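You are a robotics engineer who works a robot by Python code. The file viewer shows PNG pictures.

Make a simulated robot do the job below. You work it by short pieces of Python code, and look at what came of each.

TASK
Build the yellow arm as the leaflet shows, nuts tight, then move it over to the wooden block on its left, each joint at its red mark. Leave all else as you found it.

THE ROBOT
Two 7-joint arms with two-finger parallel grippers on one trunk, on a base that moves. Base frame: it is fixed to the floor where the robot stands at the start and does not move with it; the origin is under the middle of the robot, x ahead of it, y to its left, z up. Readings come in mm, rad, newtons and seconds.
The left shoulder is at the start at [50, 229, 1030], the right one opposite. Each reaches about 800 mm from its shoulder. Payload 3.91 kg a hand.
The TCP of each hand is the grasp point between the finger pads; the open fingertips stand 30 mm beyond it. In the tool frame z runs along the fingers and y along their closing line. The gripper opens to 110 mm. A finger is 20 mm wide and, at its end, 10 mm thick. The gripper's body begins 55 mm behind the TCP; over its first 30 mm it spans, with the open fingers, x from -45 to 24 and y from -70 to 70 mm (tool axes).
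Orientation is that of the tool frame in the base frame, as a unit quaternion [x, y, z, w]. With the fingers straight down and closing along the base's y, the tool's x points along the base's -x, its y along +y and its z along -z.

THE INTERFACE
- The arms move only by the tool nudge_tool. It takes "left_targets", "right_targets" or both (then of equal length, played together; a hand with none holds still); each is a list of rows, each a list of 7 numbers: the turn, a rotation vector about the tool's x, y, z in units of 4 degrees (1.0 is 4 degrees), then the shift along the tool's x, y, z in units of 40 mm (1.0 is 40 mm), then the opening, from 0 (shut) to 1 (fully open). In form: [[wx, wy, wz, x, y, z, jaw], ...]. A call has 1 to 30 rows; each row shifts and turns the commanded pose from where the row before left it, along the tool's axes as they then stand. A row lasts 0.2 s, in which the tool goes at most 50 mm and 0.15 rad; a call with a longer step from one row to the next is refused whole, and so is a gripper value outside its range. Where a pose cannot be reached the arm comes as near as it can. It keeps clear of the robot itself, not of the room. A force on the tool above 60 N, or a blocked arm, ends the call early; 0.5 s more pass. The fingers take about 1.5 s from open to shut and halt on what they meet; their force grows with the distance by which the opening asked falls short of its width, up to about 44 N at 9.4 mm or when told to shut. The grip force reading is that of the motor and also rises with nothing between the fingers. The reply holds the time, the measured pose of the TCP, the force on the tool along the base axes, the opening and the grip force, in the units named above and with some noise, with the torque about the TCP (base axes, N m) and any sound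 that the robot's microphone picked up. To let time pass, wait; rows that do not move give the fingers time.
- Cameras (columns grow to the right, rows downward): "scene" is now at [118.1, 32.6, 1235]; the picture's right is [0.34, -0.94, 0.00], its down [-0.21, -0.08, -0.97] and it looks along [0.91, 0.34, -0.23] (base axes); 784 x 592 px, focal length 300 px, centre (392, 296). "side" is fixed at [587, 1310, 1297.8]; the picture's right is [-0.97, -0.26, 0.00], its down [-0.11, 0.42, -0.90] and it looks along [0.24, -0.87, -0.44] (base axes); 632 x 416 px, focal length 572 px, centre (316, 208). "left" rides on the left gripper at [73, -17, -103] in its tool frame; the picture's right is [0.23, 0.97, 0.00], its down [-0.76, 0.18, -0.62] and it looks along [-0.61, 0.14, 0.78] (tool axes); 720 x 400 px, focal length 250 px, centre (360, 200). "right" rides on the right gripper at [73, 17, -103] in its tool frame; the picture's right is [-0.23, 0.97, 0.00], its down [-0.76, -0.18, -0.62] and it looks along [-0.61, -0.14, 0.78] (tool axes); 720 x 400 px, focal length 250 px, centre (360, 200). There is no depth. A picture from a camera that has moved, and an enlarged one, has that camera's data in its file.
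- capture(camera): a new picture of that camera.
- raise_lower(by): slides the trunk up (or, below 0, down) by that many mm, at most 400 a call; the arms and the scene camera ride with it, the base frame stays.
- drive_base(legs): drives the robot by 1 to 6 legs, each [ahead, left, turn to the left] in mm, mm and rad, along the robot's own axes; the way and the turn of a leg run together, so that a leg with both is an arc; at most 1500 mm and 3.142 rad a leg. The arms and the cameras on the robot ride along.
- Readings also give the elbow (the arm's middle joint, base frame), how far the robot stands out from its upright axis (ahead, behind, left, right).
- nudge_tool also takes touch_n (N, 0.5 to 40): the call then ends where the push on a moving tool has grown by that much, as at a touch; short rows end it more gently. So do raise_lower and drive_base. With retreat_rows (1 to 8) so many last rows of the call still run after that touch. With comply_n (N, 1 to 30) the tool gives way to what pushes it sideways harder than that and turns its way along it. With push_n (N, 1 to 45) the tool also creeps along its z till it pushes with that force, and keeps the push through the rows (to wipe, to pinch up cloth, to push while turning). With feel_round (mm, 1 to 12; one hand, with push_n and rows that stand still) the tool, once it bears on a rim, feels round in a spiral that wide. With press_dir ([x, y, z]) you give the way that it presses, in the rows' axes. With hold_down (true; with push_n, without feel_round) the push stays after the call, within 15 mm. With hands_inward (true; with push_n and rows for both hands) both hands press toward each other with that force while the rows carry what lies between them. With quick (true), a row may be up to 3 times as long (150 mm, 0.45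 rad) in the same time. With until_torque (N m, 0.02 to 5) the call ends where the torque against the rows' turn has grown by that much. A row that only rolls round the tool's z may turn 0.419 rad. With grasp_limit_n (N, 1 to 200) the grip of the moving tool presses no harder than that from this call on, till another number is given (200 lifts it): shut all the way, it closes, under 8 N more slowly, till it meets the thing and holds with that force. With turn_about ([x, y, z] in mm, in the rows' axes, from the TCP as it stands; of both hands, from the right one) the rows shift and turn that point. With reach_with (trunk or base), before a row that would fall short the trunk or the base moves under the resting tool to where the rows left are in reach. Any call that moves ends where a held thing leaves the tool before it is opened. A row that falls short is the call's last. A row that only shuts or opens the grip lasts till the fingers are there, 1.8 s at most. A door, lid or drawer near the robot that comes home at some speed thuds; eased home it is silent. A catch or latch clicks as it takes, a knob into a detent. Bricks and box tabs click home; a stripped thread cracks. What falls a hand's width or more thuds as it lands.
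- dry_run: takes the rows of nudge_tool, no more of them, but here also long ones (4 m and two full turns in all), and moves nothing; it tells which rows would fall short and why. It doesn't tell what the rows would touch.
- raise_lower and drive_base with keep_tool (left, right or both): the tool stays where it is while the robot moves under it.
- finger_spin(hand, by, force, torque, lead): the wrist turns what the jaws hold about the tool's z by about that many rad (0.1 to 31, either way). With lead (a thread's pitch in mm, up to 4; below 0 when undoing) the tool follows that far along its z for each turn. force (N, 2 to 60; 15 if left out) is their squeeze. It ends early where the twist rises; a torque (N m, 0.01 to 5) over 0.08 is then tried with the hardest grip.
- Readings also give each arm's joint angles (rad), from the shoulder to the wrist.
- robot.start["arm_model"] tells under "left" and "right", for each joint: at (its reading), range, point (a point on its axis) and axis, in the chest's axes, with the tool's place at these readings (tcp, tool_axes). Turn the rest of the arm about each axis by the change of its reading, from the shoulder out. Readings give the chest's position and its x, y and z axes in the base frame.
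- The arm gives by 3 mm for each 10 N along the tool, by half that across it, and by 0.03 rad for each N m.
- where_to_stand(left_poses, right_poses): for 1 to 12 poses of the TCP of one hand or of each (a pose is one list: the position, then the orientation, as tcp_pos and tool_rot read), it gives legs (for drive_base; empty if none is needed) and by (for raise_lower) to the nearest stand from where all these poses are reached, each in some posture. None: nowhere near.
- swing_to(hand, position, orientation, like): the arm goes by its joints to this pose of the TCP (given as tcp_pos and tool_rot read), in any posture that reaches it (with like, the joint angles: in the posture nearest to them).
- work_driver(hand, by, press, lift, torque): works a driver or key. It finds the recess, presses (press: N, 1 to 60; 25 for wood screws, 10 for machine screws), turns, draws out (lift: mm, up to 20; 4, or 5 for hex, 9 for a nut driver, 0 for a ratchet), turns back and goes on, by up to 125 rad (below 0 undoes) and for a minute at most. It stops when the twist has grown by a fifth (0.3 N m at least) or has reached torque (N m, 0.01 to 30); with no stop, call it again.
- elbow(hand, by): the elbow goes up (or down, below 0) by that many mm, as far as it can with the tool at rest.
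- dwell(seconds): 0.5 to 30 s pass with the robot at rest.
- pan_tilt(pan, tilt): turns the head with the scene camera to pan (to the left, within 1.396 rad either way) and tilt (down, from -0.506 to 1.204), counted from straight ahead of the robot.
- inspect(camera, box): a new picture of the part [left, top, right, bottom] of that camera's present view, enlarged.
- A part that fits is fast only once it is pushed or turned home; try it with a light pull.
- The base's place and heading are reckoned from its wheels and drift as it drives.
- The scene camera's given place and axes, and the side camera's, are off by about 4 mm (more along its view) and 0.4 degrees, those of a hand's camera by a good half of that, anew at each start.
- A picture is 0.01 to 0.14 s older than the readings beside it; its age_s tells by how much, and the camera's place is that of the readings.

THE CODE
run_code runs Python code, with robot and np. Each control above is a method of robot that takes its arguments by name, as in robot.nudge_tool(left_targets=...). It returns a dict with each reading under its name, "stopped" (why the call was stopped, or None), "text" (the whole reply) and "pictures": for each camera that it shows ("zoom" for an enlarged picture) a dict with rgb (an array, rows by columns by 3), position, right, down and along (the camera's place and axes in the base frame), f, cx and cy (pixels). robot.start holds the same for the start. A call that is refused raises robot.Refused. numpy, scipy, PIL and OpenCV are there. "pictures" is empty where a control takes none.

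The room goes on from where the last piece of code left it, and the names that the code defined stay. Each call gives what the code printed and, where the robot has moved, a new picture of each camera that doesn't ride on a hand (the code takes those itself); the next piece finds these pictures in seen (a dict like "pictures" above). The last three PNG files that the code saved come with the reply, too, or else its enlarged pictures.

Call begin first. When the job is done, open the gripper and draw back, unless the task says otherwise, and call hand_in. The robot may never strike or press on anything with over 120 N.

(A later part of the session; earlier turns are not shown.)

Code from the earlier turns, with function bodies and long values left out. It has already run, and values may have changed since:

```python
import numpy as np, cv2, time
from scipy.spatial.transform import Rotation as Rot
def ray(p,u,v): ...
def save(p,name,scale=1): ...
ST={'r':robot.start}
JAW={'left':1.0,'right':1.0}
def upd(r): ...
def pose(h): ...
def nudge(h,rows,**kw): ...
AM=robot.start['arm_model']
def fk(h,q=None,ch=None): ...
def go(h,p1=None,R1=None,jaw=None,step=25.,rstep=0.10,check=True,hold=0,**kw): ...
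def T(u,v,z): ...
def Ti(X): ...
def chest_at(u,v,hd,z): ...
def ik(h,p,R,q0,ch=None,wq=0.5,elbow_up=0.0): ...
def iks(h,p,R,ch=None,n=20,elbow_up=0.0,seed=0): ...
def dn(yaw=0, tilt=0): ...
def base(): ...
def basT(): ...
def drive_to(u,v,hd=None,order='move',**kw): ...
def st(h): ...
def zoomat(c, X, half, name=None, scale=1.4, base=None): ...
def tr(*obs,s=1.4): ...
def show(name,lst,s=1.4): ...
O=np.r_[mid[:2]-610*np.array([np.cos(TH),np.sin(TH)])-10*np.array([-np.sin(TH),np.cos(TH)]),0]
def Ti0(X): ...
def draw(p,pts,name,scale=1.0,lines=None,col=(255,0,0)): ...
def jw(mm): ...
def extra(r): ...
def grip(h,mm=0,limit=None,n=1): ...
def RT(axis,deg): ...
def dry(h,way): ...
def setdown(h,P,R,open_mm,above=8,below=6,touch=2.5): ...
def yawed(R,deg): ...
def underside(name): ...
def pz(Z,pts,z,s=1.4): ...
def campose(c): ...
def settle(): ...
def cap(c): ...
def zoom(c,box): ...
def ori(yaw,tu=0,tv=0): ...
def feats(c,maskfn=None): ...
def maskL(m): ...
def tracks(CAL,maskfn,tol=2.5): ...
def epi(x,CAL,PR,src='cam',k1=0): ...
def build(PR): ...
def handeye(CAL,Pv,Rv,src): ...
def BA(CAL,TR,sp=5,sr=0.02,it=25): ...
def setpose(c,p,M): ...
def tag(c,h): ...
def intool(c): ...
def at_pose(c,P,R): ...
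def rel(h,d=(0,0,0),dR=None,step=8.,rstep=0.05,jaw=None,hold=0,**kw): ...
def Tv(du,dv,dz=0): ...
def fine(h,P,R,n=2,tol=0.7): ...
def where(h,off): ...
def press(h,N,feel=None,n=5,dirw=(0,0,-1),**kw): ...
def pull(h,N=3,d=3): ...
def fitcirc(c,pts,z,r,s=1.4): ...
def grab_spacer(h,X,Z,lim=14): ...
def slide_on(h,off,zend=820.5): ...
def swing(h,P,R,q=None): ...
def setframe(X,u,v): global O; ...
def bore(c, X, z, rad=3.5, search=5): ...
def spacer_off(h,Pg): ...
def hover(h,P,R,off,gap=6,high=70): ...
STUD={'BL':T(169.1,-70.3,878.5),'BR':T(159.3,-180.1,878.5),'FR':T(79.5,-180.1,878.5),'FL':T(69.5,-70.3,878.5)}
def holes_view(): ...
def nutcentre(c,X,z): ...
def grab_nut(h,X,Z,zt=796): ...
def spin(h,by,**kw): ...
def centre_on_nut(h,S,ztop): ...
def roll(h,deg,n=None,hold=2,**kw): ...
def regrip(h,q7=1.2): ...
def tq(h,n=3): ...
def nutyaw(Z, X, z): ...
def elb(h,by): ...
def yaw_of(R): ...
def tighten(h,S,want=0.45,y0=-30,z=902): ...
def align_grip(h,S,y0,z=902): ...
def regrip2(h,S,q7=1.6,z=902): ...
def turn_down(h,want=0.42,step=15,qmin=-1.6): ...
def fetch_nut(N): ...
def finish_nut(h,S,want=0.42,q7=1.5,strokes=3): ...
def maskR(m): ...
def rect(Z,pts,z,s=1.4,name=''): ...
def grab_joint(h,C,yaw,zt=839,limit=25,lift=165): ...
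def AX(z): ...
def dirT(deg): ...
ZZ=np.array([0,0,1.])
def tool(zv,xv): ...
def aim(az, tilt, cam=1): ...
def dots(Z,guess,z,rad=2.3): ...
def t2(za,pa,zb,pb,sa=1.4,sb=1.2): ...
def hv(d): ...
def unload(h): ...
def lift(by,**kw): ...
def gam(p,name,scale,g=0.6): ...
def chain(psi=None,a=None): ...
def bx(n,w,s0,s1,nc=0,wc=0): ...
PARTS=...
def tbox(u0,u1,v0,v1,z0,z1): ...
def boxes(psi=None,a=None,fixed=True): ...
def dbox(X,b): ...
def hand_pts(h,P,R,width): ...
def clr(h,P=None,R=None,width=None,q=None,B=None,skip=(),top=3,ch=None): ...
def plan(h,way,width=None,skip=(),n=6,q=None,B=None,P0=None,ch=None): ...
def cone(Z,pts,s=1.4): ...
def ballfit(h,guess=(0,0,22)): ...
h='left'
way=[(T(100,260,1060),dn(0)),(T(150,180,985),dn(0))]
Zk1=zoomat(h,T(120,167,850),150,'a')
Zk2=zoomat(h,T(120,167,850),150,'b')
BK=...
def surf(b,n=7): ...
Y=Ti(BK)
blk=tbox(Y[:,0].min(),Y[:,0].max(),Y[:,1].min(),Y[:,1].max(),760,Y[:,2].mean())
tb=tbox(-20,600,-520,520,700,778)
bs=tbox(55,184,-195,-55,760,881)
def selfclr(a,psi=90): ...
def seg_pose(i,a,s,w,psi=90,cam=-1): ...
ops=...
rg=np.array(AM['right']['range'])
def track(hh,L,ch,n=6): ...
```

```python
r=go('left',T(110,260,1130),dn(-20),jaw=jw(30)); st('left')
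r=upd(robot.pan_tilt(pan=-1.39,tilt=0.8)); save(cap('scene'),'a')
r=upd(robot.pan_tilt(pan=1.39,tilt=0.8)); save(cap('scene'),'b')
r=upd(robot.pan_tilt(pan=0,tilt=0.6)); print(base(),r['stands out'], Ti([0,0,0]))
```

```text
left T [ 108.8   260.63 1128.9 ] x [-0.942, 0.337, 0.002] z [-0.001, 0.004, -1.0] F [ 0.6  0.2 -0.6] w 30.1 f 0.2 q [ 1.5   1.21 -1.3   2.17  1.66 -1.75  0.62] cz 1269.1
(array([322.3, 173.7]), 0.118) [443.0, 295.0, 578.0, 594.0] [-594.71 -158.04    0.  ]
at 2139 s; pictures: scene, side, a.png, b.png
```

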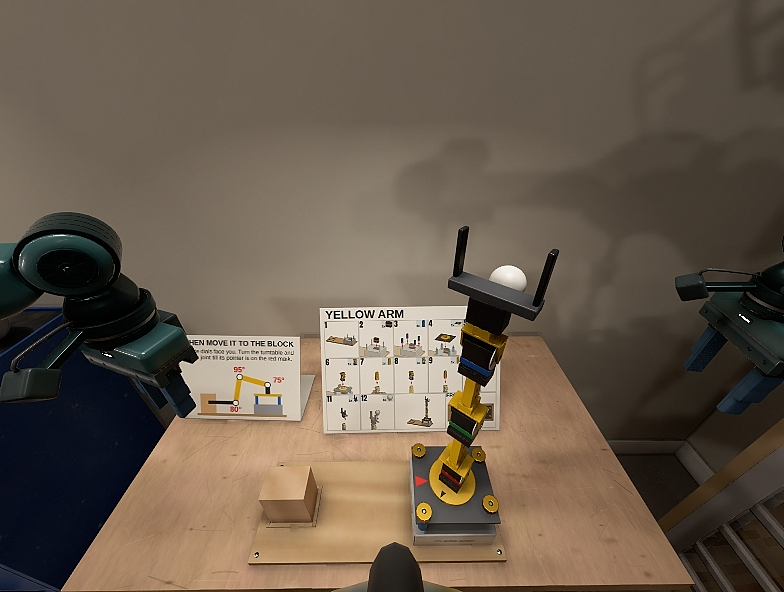

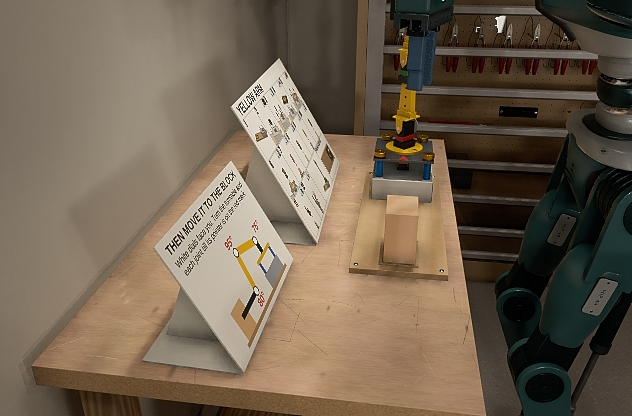

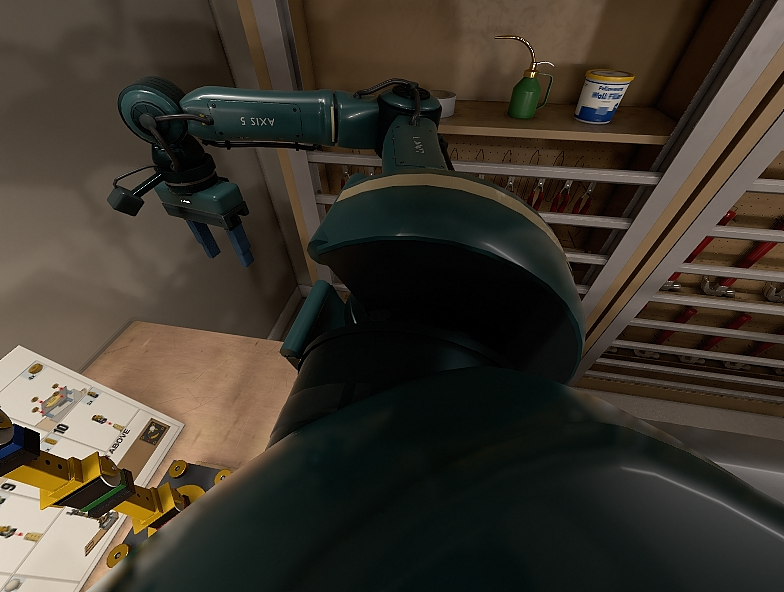

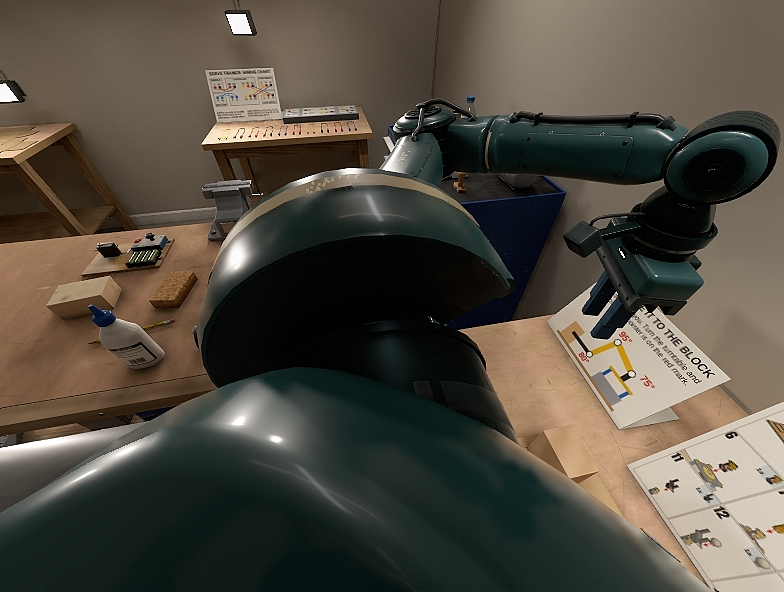

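```python
drive_to(-510,-70)
st('left'); st('right'); print(Ti(ST['r']['left_elbow']),Ti(ST['r']['right_elbow']))
lift(-110); r=upd(robot.pan_tilt(pan=-0.1,tilt=0.45))
Rt=aim(50,70,-1); Pt=AX(985)-Rt.apply([0,0,22])
for m,q in iks('right',Pt-Rt.apply([0,0,90]),Rt,n=14,elbow_up=0.0): print(round(m,2),q,Ti(fk('right',q)[2][3]))
```

```text
base [-502.1  -68.2   -0. ] out [443.0, 295.0, 578.0, 594.0] stopped None
left T [-141.87  213.23 1129.6 ] x [-0.942, 0.337, 0.0] z [0.0, 0.002, -1.0] F [-0.3  0.5  0.3] w 30.1 f 0.1 q [ 1.5   1.21 -1.3   2.17  1.66 -1.75  0.62] cz 1267.7
right T [-121.96 -498.18 1130.9 ] x [0.177, 0.984, -0.004] z [-0.002, -0.004, -1.0] F [-0.6  0.  -0.2] w 59.8 f 0.0 q [ 1.98  1.45 -1.85  1.88 -1.48  1.68 -0.97] cz 1267.7
[-327.94  444.99 1264.9 ] [-400.78 -601.68 1287.6 ]
chest 1158.6 None
0.68 [ 0.62  0.68 -0.47  1.84  1.28 -0.85 -0.33] [-299.27 -484.02  967.72]
0.52 [ 1.76  0.96 -2.05  1.84 -0.44  0.03  2.03] [-266.9  -540.52 1186.29]
0.5 [ 1.78  0.96 -2.07  1.84 -0.08  0.03  1.68] [-266.25 -539.65 1189.36]
0.42 [ 1.82  0.94 -2.12  1.84 -2.44 -0.04 -2.23] [-264.69 -537.39 1196.6 ]
0.4 [ 1.85  0.93 -2.16  1.84 -2.12 -0.06 -2.54] [-263.39 -535.35 1202.52]
0.37 [ 1.82  0.95 -2.12  1.84 -2.49 -0.04 -2.18] [-264.83 -537.6  1195.96]
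0.35 [ 0.5   0.35 -0.13  1.84 -2.05  1.18  2.65] [-299.33 -399.61  911.45]
0.33 [ 0.51 -0.07  0.2   1.84  0.83 -1.53 -0.74] [-287.37 -279.07  898.5 ]
0.16 [ 1.95  0.88 -2.3   1.84 -1.76 -0.13 -2.84] [-258.7  -526.72 1223.04]
0.01 [-0.92  2.56  0.36  1.84 -1.45 -0.5  -2.88] [-236.8  -461.88 1302.62]
0.01 [ 0.64 -0.39  0.51  1.84  0.54 -1.76 -1.01] [-269.9 -187.   935.3]
at 2145 s; pictures: scene, side
```

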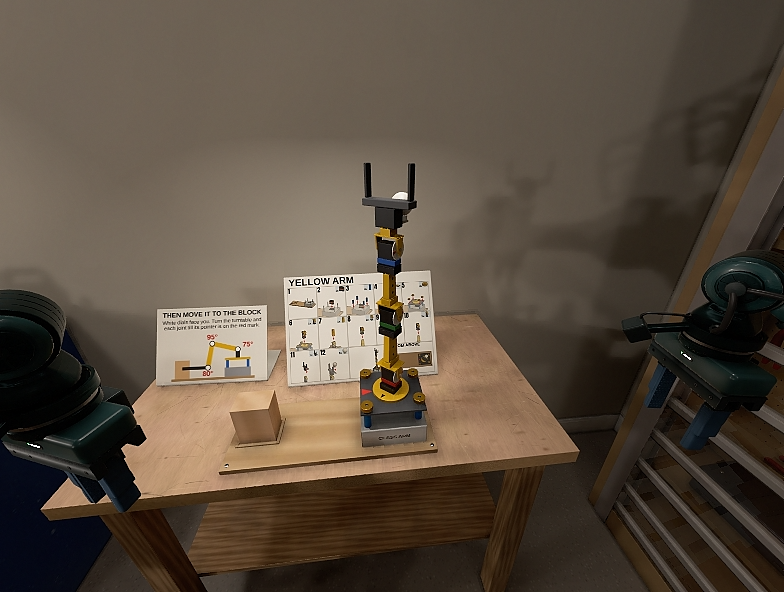

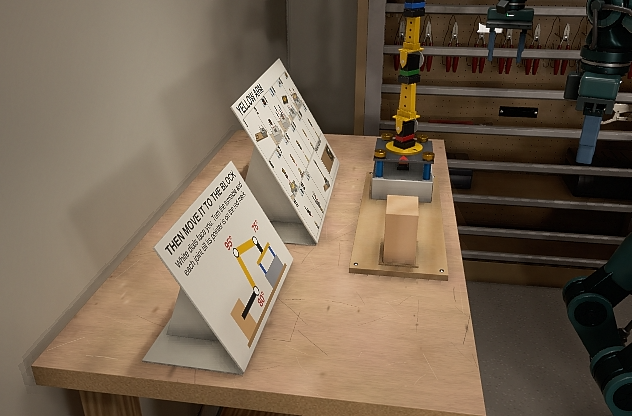

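```python
h='right'
Ps=T(-40,-400,1040); Rs=aim(10,60,-1)
q,e,er=ik(h,Ps,Rs,[1.3,0.9,-1.3,1.8,1.0,-0.6,0.6],wq=0.3); print(q,e,er,Ti(fk(h,q)[2][3]))
q0=np.array(ST['r']['right_joint angles'])
for t in np.linspace(0,1,9):
    qq=q0+(q-q0)*t; P,RR,pts=fk(h,qq); print(np.round(Ti(P)),clr(h,P,Rot.from_matrix(RR),60,qq)[0])
```

```text
[ 1.26  1.59 -1.35  2.29  0.74 -0.67  0.94] 0.00047620124063614343 1.7669229097341126e-06 [-443.41 -606.29 1158.78]
[-123. -497. 1021.] (228.8, 'table', 'finger')
[-110. -416. 1023.] (226.1, 'table', 'finger')
[ -99. -350. 1051.] (238.2, 'base', 'finger')
[ -84. -310. 1094.] (221.4, 'gear', 'finger')
[ -62. -300. 1133.] (195.5, 'bear', 'finger')
[ -36. -316. 1151.] (185.3, 'bar', 'finger')
[ -17. -346. 1139.] (200.6, 'gear', 'finger')
[ -15. -377. 1098.] (216.3, 'gear', 'finger')
[ -40. -400. 1040.] (229.4, 'base', 'finger')
at 2145 s; pictures: none, as the robot has not moved
```

```python
r=swing(h,Ps,Rs,q); print(r['stopped'])
way=[(T(20,-250,1010),aim(35,60,-1))]
plan(h,way); print(dry(h,way))
c=cap('scene'); Zs=zoomat('scene',AX(900),55); draw(Zs,[np.r_[S[:2],880.2] for S in STUD.values()],'a',1.2)
```

```text
right T [ -40.34 -400.26 1040.4 ] x [-0.494, -0.086, -0.866] z [0.852, 0.153, -0.501] F [0.4 0.1 0.1] w 59.8 f 0.0 q [ 1.53  1.59 -1.62  2.29  0.74 -0.67  0.93] cz 1158.6
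None
[  20. -250. 1010.] q [ 1.52  1.14 -1.69  2.06  0.86 -0.49  0.72] err 0.0 margin 0.24 near (104.7, 'gbody', 'finger') signs 299
every row is in reach
at 2148 s; pictures: scene, side, a.png
```

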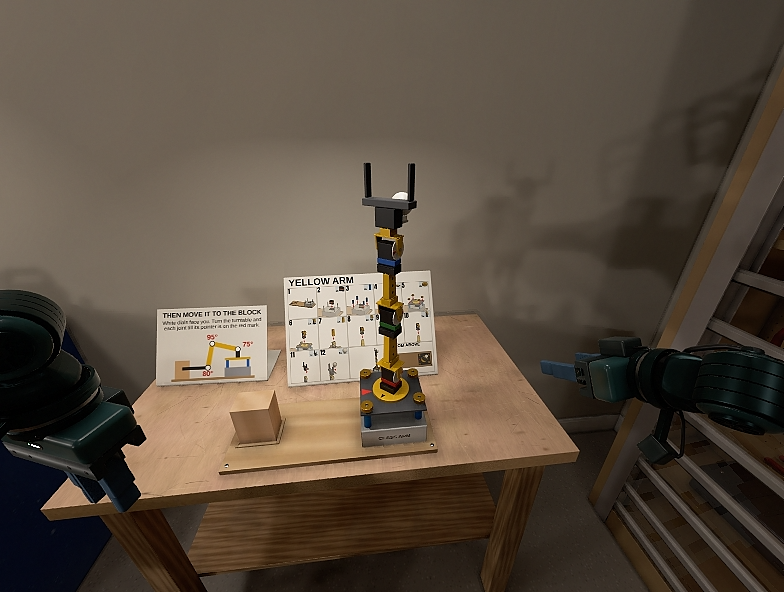

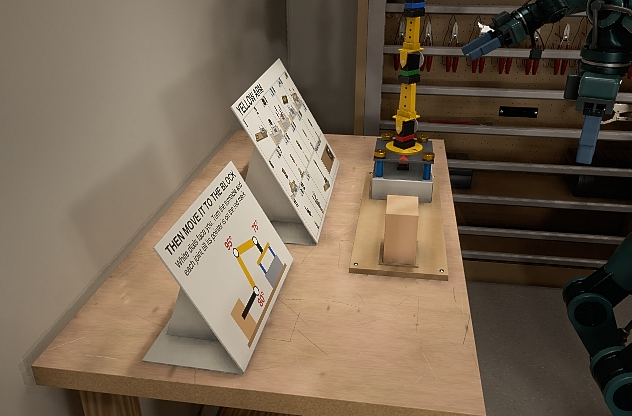

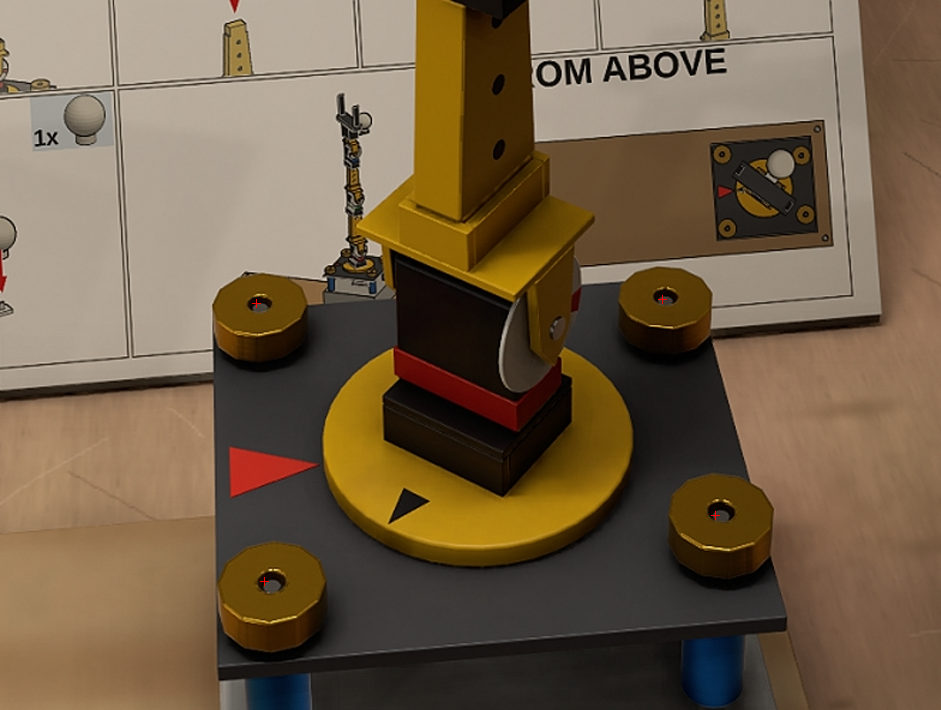

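```python
way=[(T(10,-250,975),aim(45,25,-1)),(T(0,-125,975),aim(0,25,-1))]
plan(h,way); print(dry(h,way)); VV=[]
for i,(P,R) in enumerate(way):
    r=go(h,P,R,jaw=jw(100),hold=2); assert not r['stopped']; settle()
    Z=zoomat(h,AX(885),110); VV.append(Z); draw(Z,[np.r_[S[:2],880.2] for S in STUD.values()],'ab'[i],1.4)
```

```text
[  10. -250.  975.] q [ 1.6   0.91 -1.65  1.8   1.52 -1.08  0.12] err 0.0 margin 0.27 near (91.2, 'base', 'finger') signs 289
[   0. -125.  975.] q [ 1.63  0.44 -1.67  1.79  1.17 -1.39  1.4 ] err 0.0 margin 0.61 near (73.5, 'base', 'finger') signs 292
every row is in reach
at 2155 s; pictures: scene, side, a.png, b.png
```

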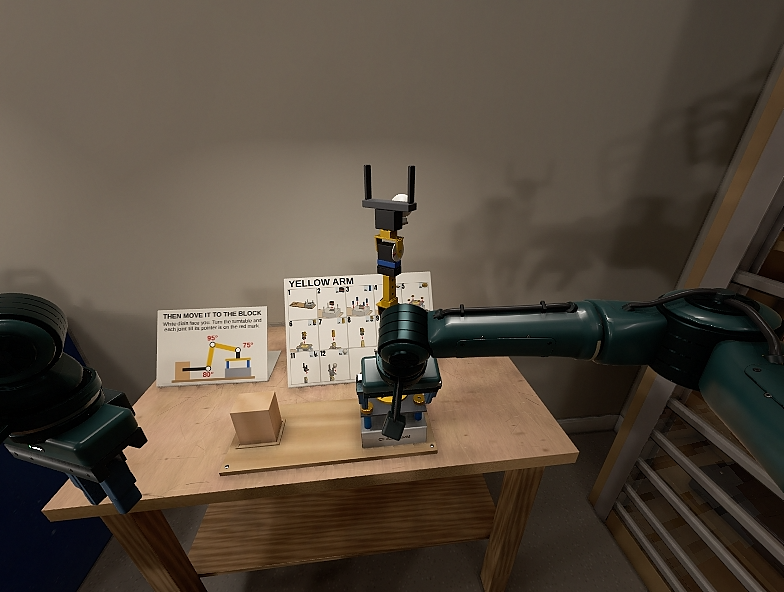

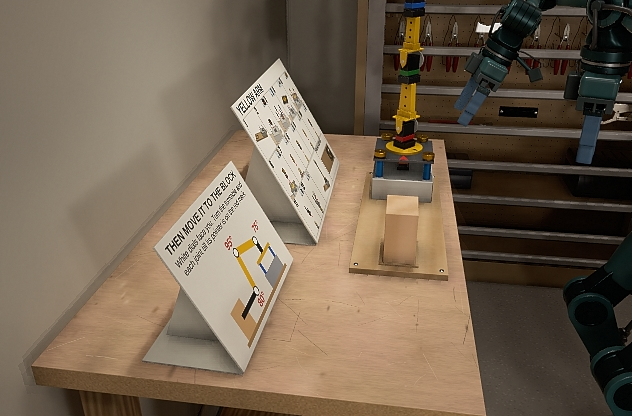

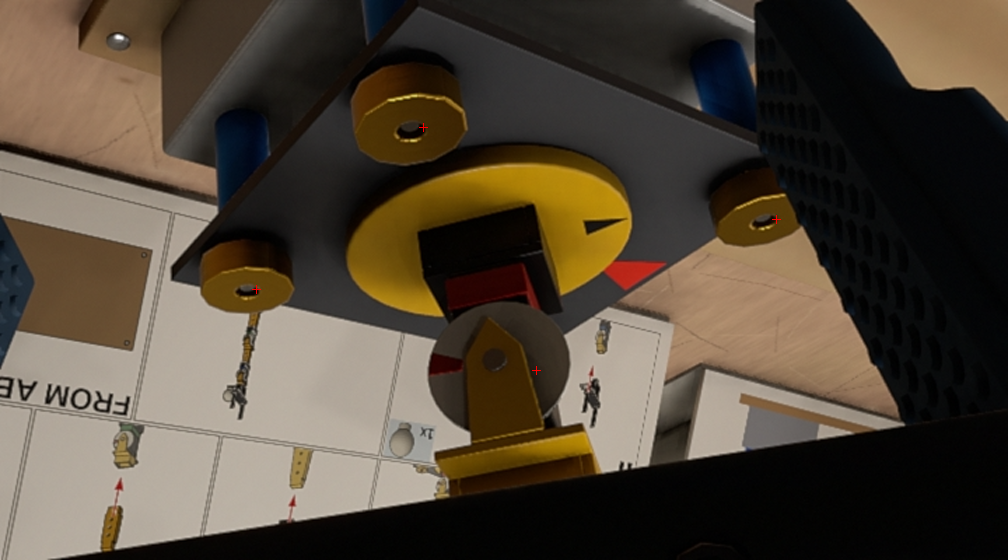

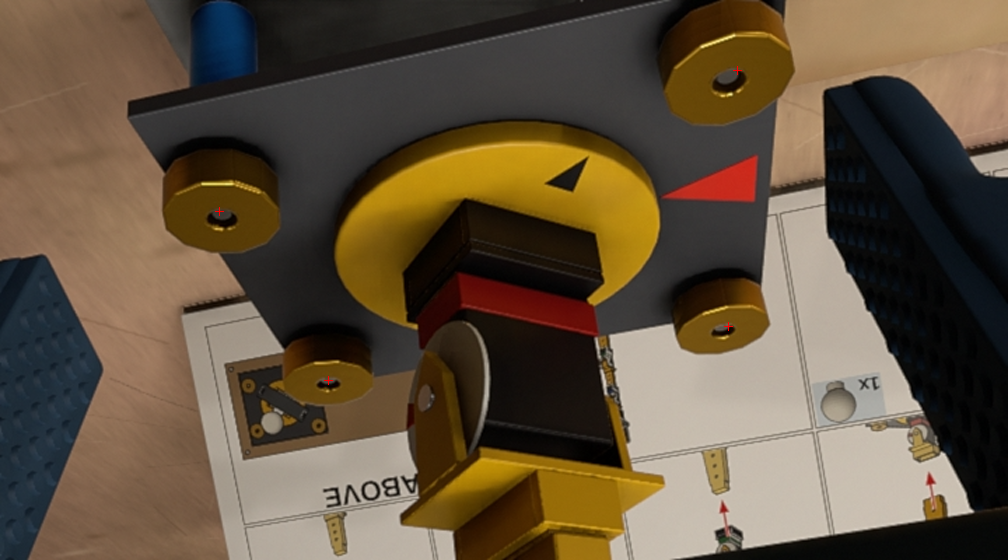

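```python
A,B=VV
obs={'FR':[(A,410,131),(B,222,218)],'BR':[(A,247,291),(B,329,384)],'FL':[(A,765,221),(B,728,81)]}
D=[]
for k,o in obs.items():
    X,e=tr(*o); print(k,Ti(X),Ti(X)-Ti(np.r_[STUD[k][:2],880.2]),e); D.append(Ti(X)-Ti(np.r_[STUD[k][:2],880.2]))
    print('   planes',[np.round(Ti(pz(Z,[(u,v)],880.2)[0])-Ti(np.r_[STUD[k][:2],880.2]),1) for Z,u,v in o])
X,e=tr((A,494,359),(B,425,397)); print('pin',Ti(X),e,hv(X-AX(0)))
```

```text
FR [  83.25 -181.01  879.13] [ 3.75 -0.91 -1.07] [0.06, 0.06]
   planes [array([ 2.6, -1.9,  0. ]), array([ 2.5, -0.4,  0. ])]
BR [ 163.15 -180.9   879.08] [ 3.85 -0.8  -1.12] [0.18, 0.18]
   planes [array([ 1.8, -1.9,  0. ]), array([ 2.3, -0.3,  0. ])]
FL [ 72.03 -71.94 880.03] [ 2.53 -1.64 -0.17] [0.18, 0.18]
   planes [array([ 2.1, -2.1,  0. ]), array([ 2.6, -1.6,  0. ])]
pin [ 107.77 -144.12  918.54] [0.02, 0.02] [ -3.27 -22.08 918.54]
at 2155 s; pictures: none, as the robot has not moved
```

```python
dO=Tv(2.7,-1.3,0); O=O+dO; CEN=T(119.45,-125.1,0); STUD={k:v+dO for k,v in STUD.items()}; HZ=917.8
def Tpose(psi,back=0):
    R=aim(psi-90,70,-1); return AX(985)-R.apply([0,0,21+back]),R
way=[(T(5,-200,1010),aim(35,50,-1)),Tpose(140,70),Tpose(140,0)]+[Tpose(p) for p in (130,120,110,100,90)]+[Tpose(90,70)]
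plan(h,way[:3],width=50); q=plan(h,way,width=50,skip=('link1',)); print(dry(h,way))
```

```text
[   5. -200. 1010.] q [ 1.61  0.97 -1.72  2.07  0.97 -0.73  0.78] err 0.0 margin 0.44 near (76.9, 'redyoke', 'finger') signs 302
[  64. -191. 1016.] q [ 1.46  0.94 -1.69  1.77  1.63 -0.17 -0.17] err 0.1 margin 0.48 near (39.6, 'gbody', 'finger') signs 247
[ 107. -140.  992.] q [ 1.43  0.71 -1.7   1.55  1.59 -0.13 -0.12] err 0.0 margin 0.78 near (8.5, 'link1', 'finger') signs 199
[   5. -200. 1010.] q [ 1.61  0.97 -1.72  2.07  0.97 -0.73  0.78] err 0.0 margin 0.44 near (76.9, 'redyoke', 'finger') signs 302
[  64. -191. 1016.] q [ 1.46  0.94 -1.69  1.77  1.63 -0.17 -0.17] err 0.1 margin 0.48 near (39.6, 'gbody', 'finger') signs 247
[ 107. -140.  992.] q [ 1.43  0.71 -1.7   1.55  1.59 -0.13 -0.12] err 0.0 margin 0.78 near (16.6, 'gbody', 'finger') signs 199
[ 104. -138.  992.] q [ 1.09  0.68 -1.24  1.66  0.74 -0.44  0.5 ] err 0.0 margin 0.85 near (15.2, 'gbody', 'finger') signs 200
[ 102. -135.  992.] q [ 0.96  0.6  -1.09  1.73  0.4  -0.67  0.74] err 0.0 margin 0.78 near (14.7, 'gbody', 'finger') signs 206
[ 101. -132.  992.] q [ 0.89  0.51 -1.03  1.77  0.17 -0.89  0.89] err 0.0 margin 0.75 near (14.5, 'gbody', 'finger') signs 213
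[ 100. -129.  992.] q [ 0.87  0.41 -1.01  1.76 -0.01 -1.09  1.  ] err 0.0 margin 0.75 near (14.7, 'gbody', 'finger') signs 221
[ 100. -125.  992.] q [ 0.86  0.31 -1.02  1.72 -0.16 -1.27  1.09] err 0.0 margin 0.71 near (15.9, 'gbody', 'finger') signs 229
[  34. -125. 1016.] q [ 0.82  0.35 -1.03  1.99 -0.17 -1.48  1.07] err 0.0 margin 0.52 near (17.7, 'gbody', 'finger') signs 248
every row is in reach
at 2155 s; pictures: scene, side
```

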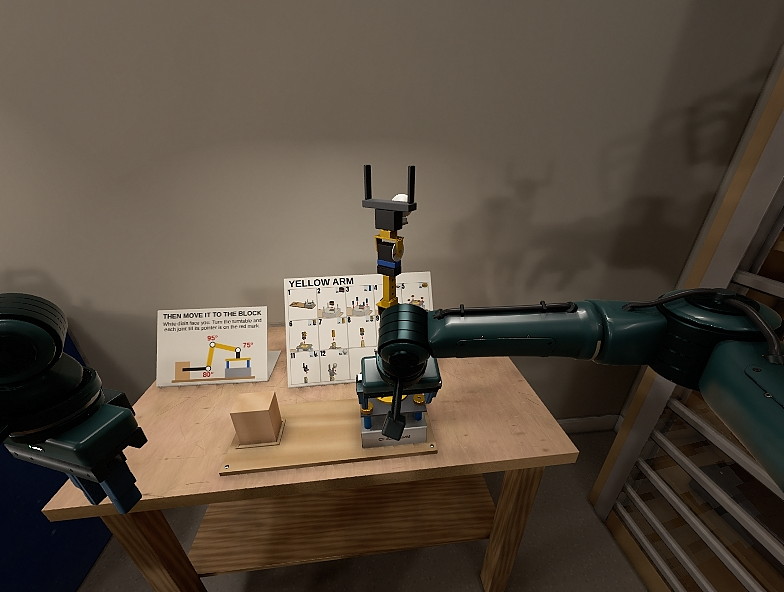

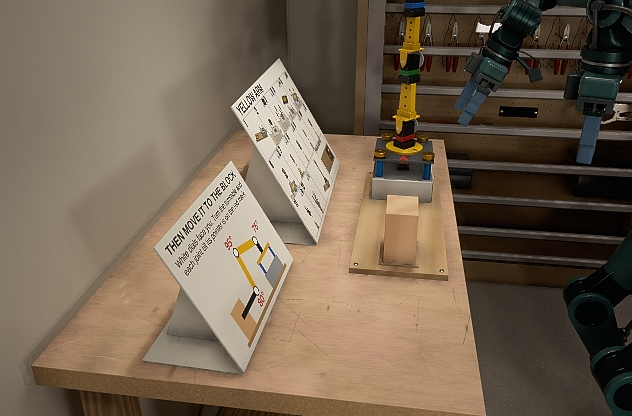

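```python
def Tpose(psi,back=0):
    R=aim(psi-90,62,-1); return AX(983)-R.apply([0,0,21+back]),R
way=[(T(5,-200,1010),aim(35,50,-1)),Tpose(140,70),Tpose(140,0)]+[Tpose(p) for p in (130,120,110,100,90)]+[Tpose(90,70)]
q=plan(h,way,width=50,skip=('link1',))
for P,R in way[:2]:
    r=go(h,P,R,jaw=jw(50)); assert not r['stopped']
r=go(h,*Tpose(140,0),step=8,touch_n=3); assert not r['stopped']; settle(); st(h); print(clr(h))
Zw=zoom(h,[250,70,470,192]); gam(Zw,'a',1.4,0.8); Zh=intool(Zw); zs=zoomat('side',AX(975),50,'b',1.4)
```

```text
[   5. -200. 1010.] q [ 1.61  0.97 -1.72  2.07  0.97 -0.73  0.78] err 0.0 margin 0.44 near (76.9, 'redyoke', 'finger') signs 302
[  68. -187. 1026.] q [ 1.56  0.9  -1.7   1.75  1.58 -0.35 -0.05] err 0.0 margin 0.49 near (35.5, 'gbody', 'finger') signs 249
[ 108. -139.  993.] q [ 1.5   0.69 -1.71  1.54  1.56 -0.3  -0.04] err 0.0 margin 0.79 near (15.1, 'gbody', 'finger') signs 198
[ 105. -137.  993.] q [ 1.36  0.69 -1.53  1.64  0.89 -0.48  0.59] err 0.0 margin 0.86 near (13.9, 'gbody', 'finger') signs 199
[ 103. -134.  993.] q [ 1.26  0.64 -1.41  1.71  0.58 -0.7   0.87] err 0.0 margin 0.81 near (13.3, 'gbody', 'finger') signs 205
[ 102. -131.  993.] q [ 1.22  0.58 -1.36  1.74  0.4  -0.92  1.06] err 0.0 margin 0.78 near (13.3, 'gbody', 'finger') signs 212
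[ 101. -128.  993.] q [ 1.2   0.5  -1.35  1.73  0.28 -1.13  1.2 ] err 0.0 margin 0.77 near (14.1, 'gbody', 'finger') signs 220
[ 101. -125.  993.] q [ 1.19  0.4  -1.35  1.69  0.2  -1.32  1.31] err 0.0 margin 0.69 near (15.1, 'gbody', 'finger') signs 228
[  39. -125. 1026.] q [ 1.21  0.45 -1.33  1.95  0.23 -1.54  1.34] err 0.0 margin 0.47 near (17.2, 'gbody', 'finger') signs 247
right T [ 108.35 -138.68  991.1 ] x [-0.305, -0.354, -0.884] z [0.57, 0.676, -0.467] F [-0.2  0.1  0.5] w 50.3 f 0.1 q [ 1.51  0.68 -1.74  1.53  1.59 -0.28 -0.06] cz 1164.0
[(8.3, 'link1', 'finger'), (15.6, 'gbody', 'finger'), (18.8, 'redsock', 'finger')]
at 2163 s; pictures: scene, side, a.png, b.png
```

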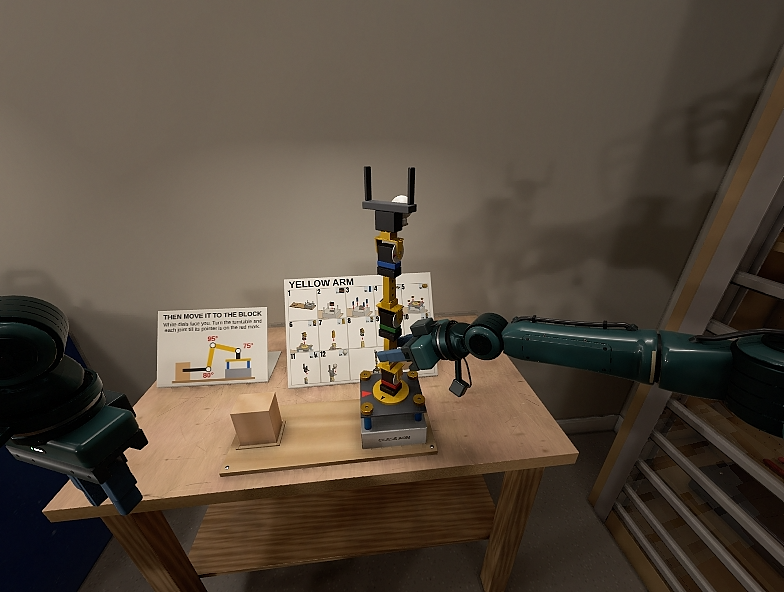

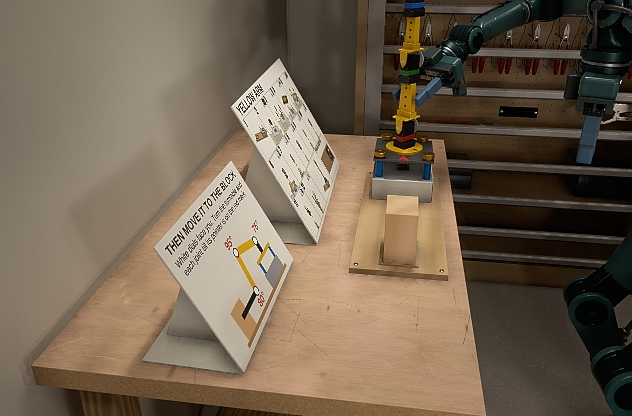

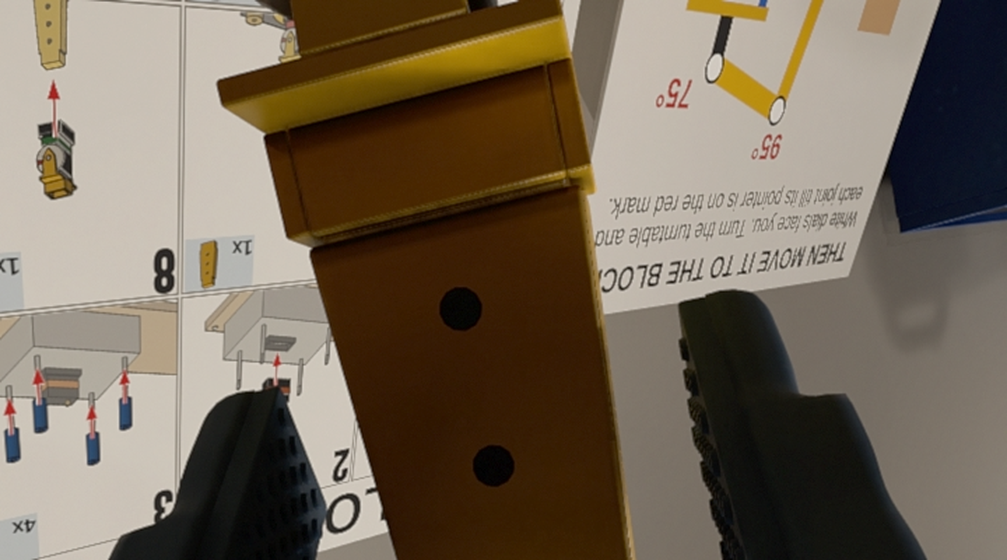

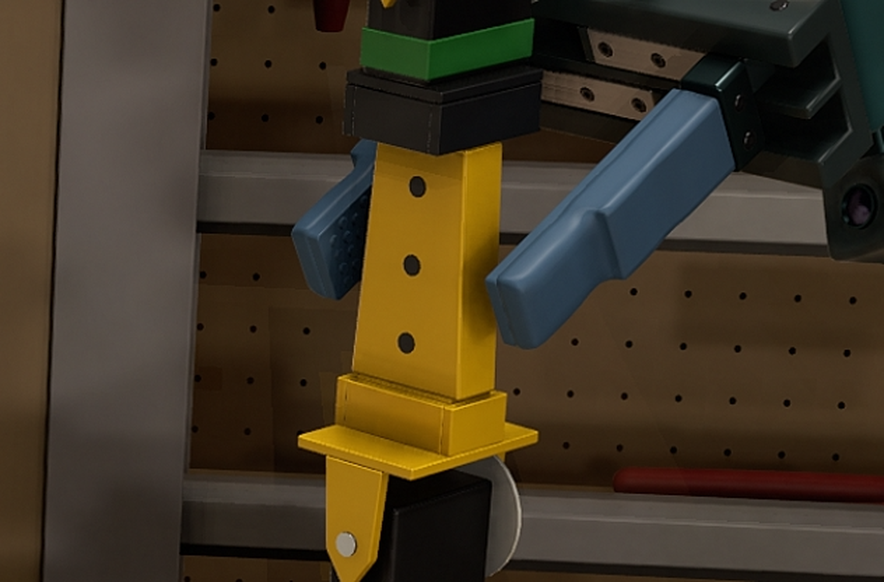

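```python
def onplane(Z,pts,P0,nrm,s=1.4):
    out=[]
    for u,v in pts:
        o,d=ray(Z,u/s,v/s); out.append(o+d*((P0-o)@nrm)/(d@nrm))
    return np.array(out)
D=onplane(Zw,[(460,309),(493,466)],AX(0)+dirT(230)*7,dirT(230)); print([hv(x-AX(0)) for x in D], np.linalg.norm(D[0]-D[1]))
dt=Zw['R'].inv().apply(D[1]-Zw['tcp']); print('in tool',dt)
rel(h,Zw['R'].apply([0,dt[1],3]),hold=2); settle(); print(ST['r']['right_contact_force'])
grip(h,0,8); settle(); r=ST['r']; print(r['right_contact_force'],r['right_wrist_torque'])
```

```text
[array([  0.56,  -7.  , 965.41]), array([  0.64,  -7.  , 983.91])] 18.500064747751296
in tool [ 1.87  0.8  13.02]
[0.2, 0.3, 0.0]
grip 31.3 9.6 F [0.0, -1.0, 0.4] None
[0.6, -0.8, 0.0] [-0.01, -0.02, 0.0]
at 2166 s; pictures: scene, side
```

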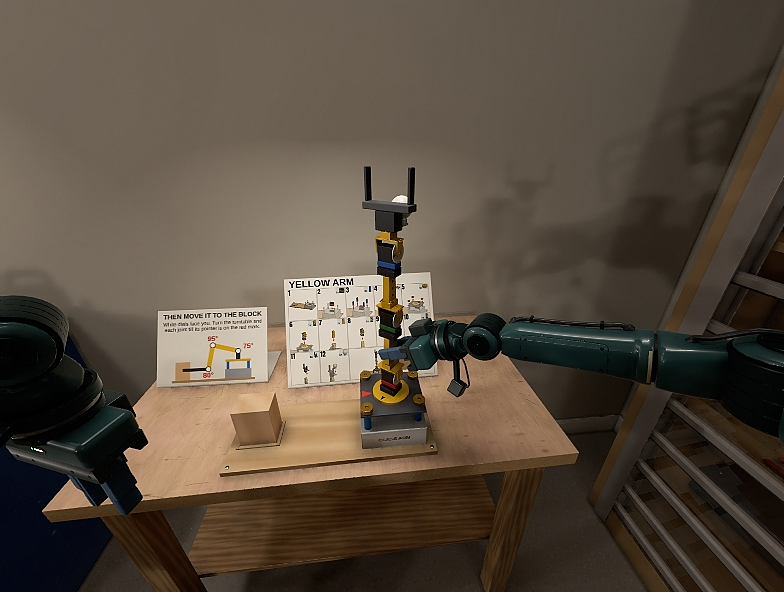

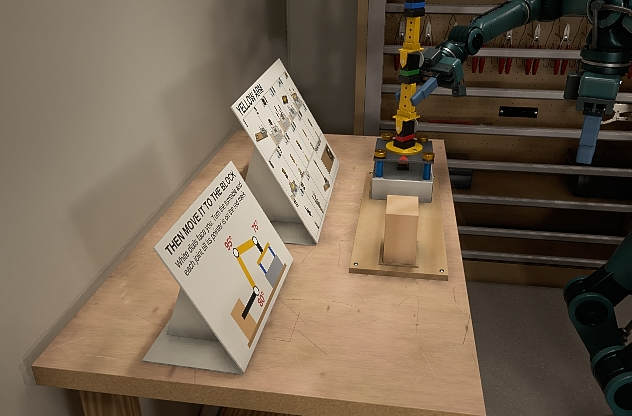

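```python
def arcrows(h,C,axis,deg,step=1.0,hold=3):
    c=cap(h); P,R=c['tcp'],c['R']; n=max(1,int(np.ceil(abs(deg)/step))); d=np.radians(deg/n); Q=Rot.from_rotvec(np.array(axis)*d)
    row=list(np.degrees(R.inv().apply(axis)*d)/4)+list(R.inv().apply(Q.apply(P-C)+C-P)/40)+[JAW[h]]
    return [[float(x) for x in row]]*n+[[0,0,0,0,0,0,JAW[h]]]*hold
def arc(h,C,axis,deg,step=1.0,**kw):
    rows=arcrows(h,C,axis,deg,step); t=robot.dry_run(**{h+'_targets':rows})['text']
    if 'every row is in reach' not in t: raise RuntimeError(t)
    r=nudge(h,rows,**kw); F=np.array(r[h+'_contact_force']); Tq=np.array(r[h+'_wrist_torque']); P=pose(h)[0]
    M=Tq+np.cross(P-C,F)/1000
    print('F',np.round(Ti(F+O),1),'Tcp',round(float(Tq@axis),2),'about axis',round(float(M@axis),2),'w',r[h+'_grip_width'],'q',np.round(r[h+'_joint angles'],1),r['stopped'] or '')
    return r,F
grip(h,0,30); settle(); print(ST['r']['right_contact_force'])
for k in range(2): arc(h,AX(983),ZZ,-5)
zs=zoomat('side',AX(890),45,'a',1.4)
```

```text
grip 30.9 28.4 F [0.5, -1.1, 0.4] None
[-0.3, -0.8, 0.5]
F [ 4.1 -0.7 -0.4] Tcp 0.06 about axis 0.12 w 30.9 q [ 1.5  0.7 -1.7  1.6  1.1 -0.3  0.4] 
F [ 0.8 -1.5  0.2] Tcp 0.06 about axis 0.09 w 30.9 q [ 1.4  0.7 -1.6  1.6  0.9 -0.4  0.6]
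at 2171 s; pictures: scene, side, a.png
```

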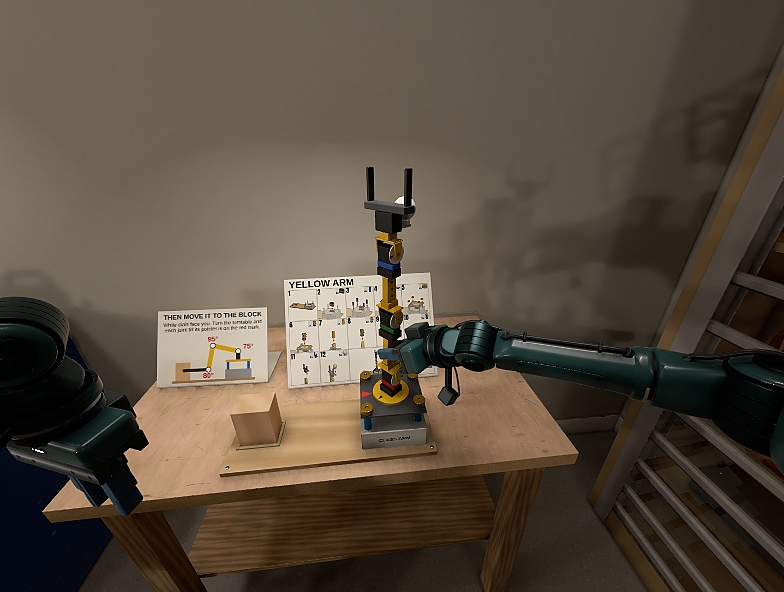

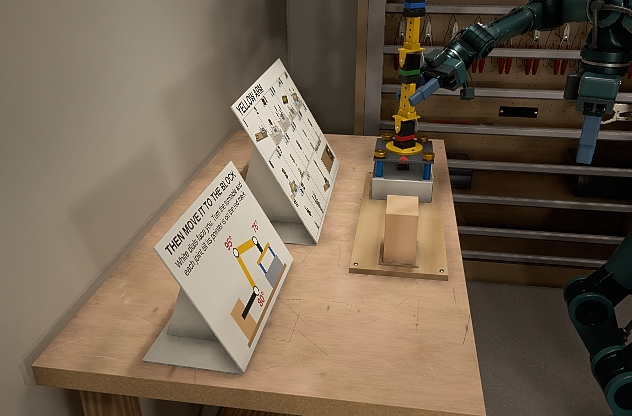

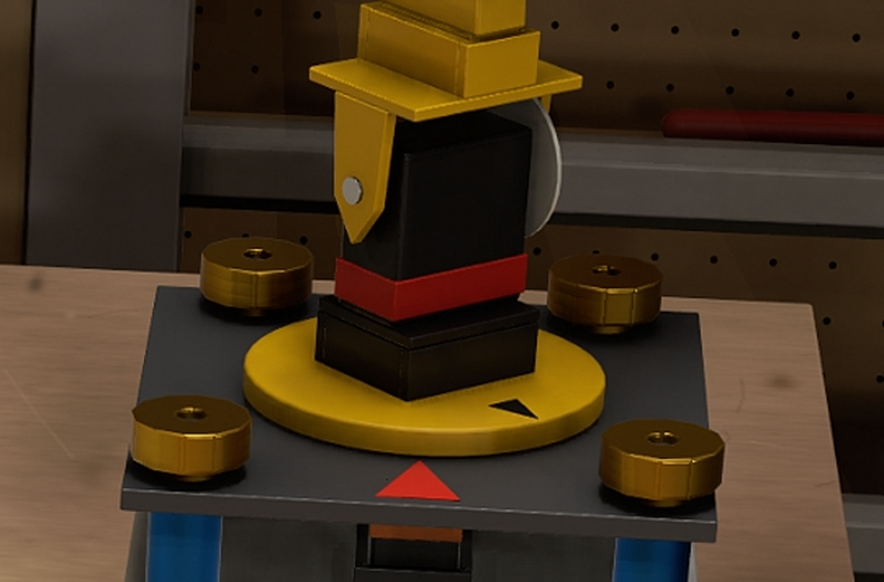

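```python
def relax(h,F,thr=4.5,k=0.14):
    if np.linalg.norm(F)>thr:
        d=np.clip(F*k,-1.5,1.5); r=rel(h,d,hold=3); print('   relaxed',np.round(Ti(np.array(r[h+'_contact_force'])+O),1))
for dg in [-5]*7+[-3]:
    r,F=arc(h,AX(983),ZZ,dg); assert not r['stopped'] and np.linalg.norm(F)<18
    relax(h,F)
st(h)
zs=zoomat('side',AX(880),30,'a',1.4); zc=zoomat('scene',AX(1290),70,'b',1.2)
```

```text
F [ 1.2 -1.6 -0.1] Tcp 0.14 about axis 0.17 w 30.9 q [ 1.3  0.7 -1.5  1.7  0.7 -0.5  0.8] 
F [ 0.7 -1.2  0.2] Tcp 0.08 about axis 0.1 w 30.9 q [ 1.3  0.6 -1.5  1.7  0.6 -0.7  0.9] 
F [ 1.3 -1.4  0.2] Tcp 0.09 about axis 0.12 w 30.9 q [ 1.2  0.6 -1.4  1.7  0.5 -0.8  1. ] 
F [-0.1 -0.8  0. ] Tcp 0.07 about axis 0.08 w 30.9 q [ 1.2  0.6 -1.4  1.7  0.4 -0.9  1.1] 
F [ 0.2 -0.6 -0.9] Tcp 0.09 about axis 0.1 w 30.9 q [ 1.2  0.5 -1.4  1.7  0.3 -1.   1.2] 
F [ 0.6 -1.7  0.8] Tcp 0.08 about axis 0.11 w 30.9 q [ 1.2  0.5 -1.4  1.7  0.3 -1.1  1.2] 
F [ 3.  -1.   0.7] Tcp 0.12 about axis 0.14 w 30.9 q [ 1.2  0.5 -1.4  1.7  0.2 -1.2  1.3] 
F [ 2.2 -0.5  0.7] Tcp 0.11 about axis 0.12 w 30.9 q [ 1.2  0.4 -1.4  1.7  0.2 -1.3  1.3] 
right T [ 103.46 -124.61  991.  ] x [-0.466, -0.017, -0.884] z [0.884, 0.033, -0.467] F [ 2.2 -0.2  0.7] w 30.9 f 28.9 q [ 1.2   0.43 -1.37  1.69  0.21 -1.26  1.31] cz 1166.1
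at 2184 s; pictures: scene, side, a.png, b.png
```

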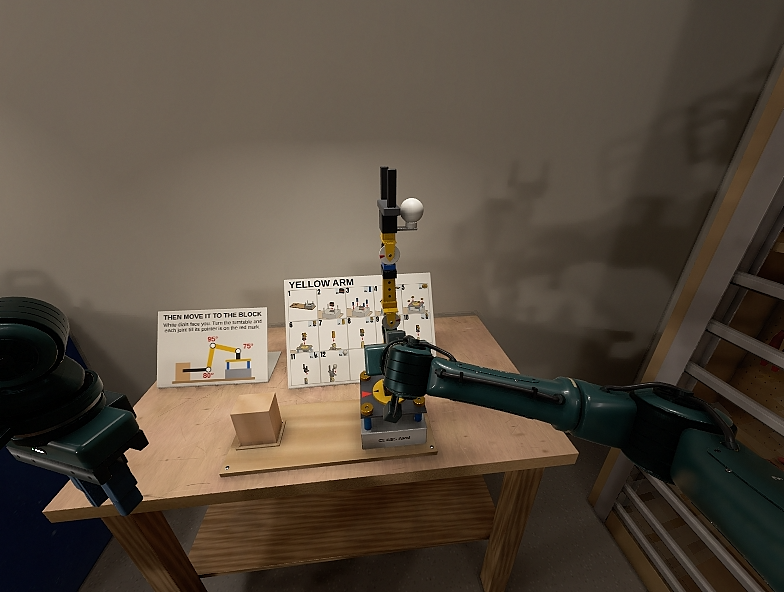

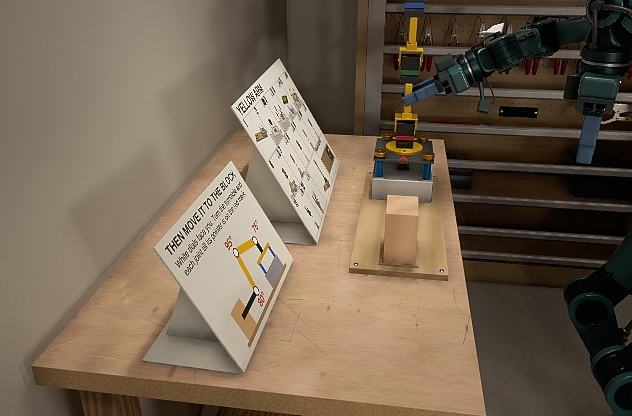

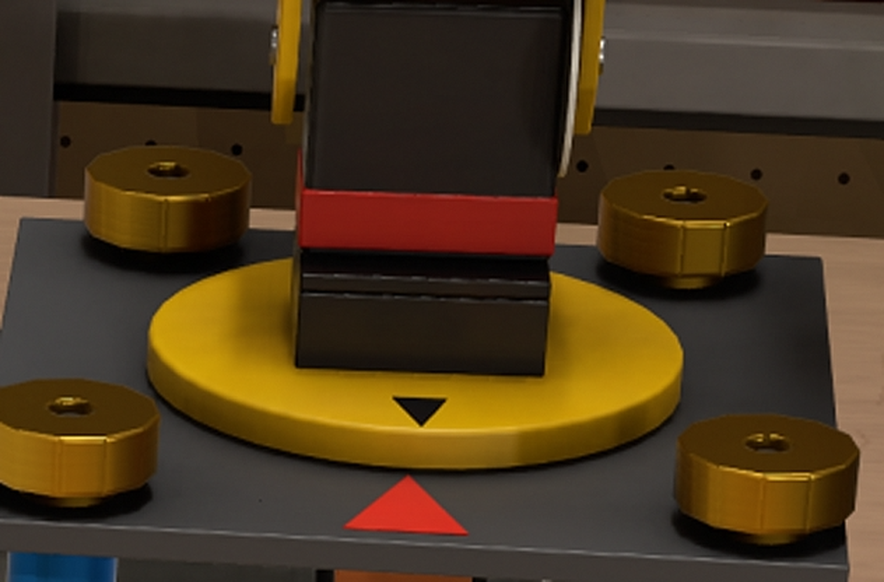

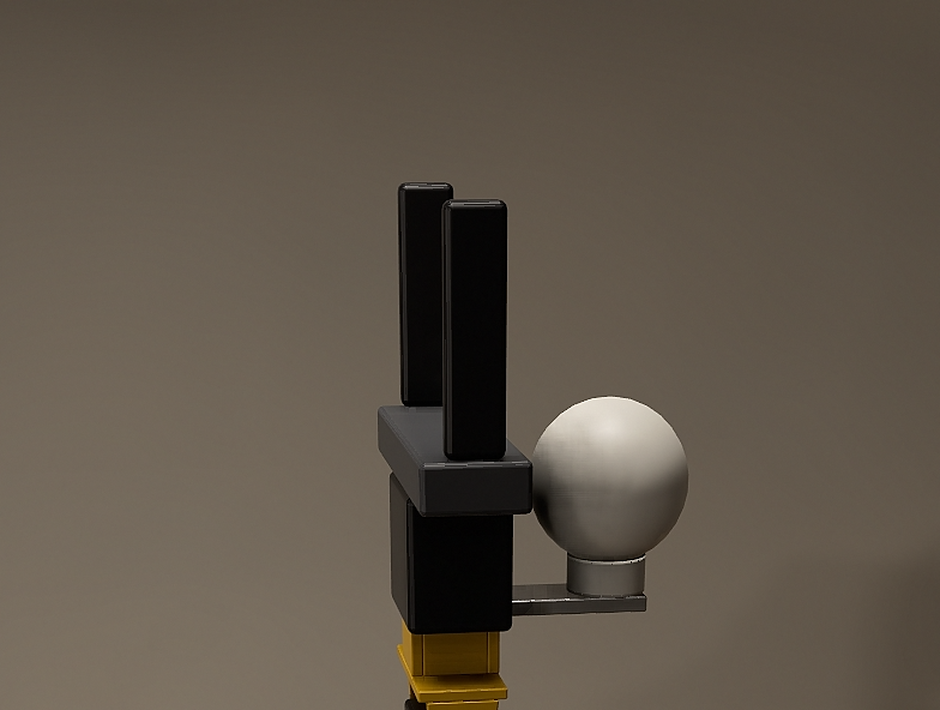

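```python
def tt_err(zs,tip,red=(408,476),redbase=((344,527),(468,535))):
    rb=pz(zs,redbase,867); rt=pz(zs,[red],867)[0]; tp=pz(zs,[tip],874.6)[0]
    ex=(rb[0]-rb[1]); ex/=np.linalg.norm(ex)
    return np.degrees(-((tp-rt)@ex)/36.0), Ti(rt),Ti(tp)
print(tt_err(zs,(421,426)))
arc(h,AX(983),ZZ,-2.2,step=0.5)
zs=zoomat('side',AX(880),30,'a',1.4)
```

```text
(np.float64(2.138921775900238), array([122.56, -80.89, 867.  ]), array([121.19, -81.5 , 874.6 ]))
F [ 2.  -0.6  0.6] Tcp 0.16 about axis 0.17 w 30.9 q [ 1.2  0.4 -1.4  1.7  0.2 -1.3  1.3]
at 2186 s; pictures: scene, side, a.png
```

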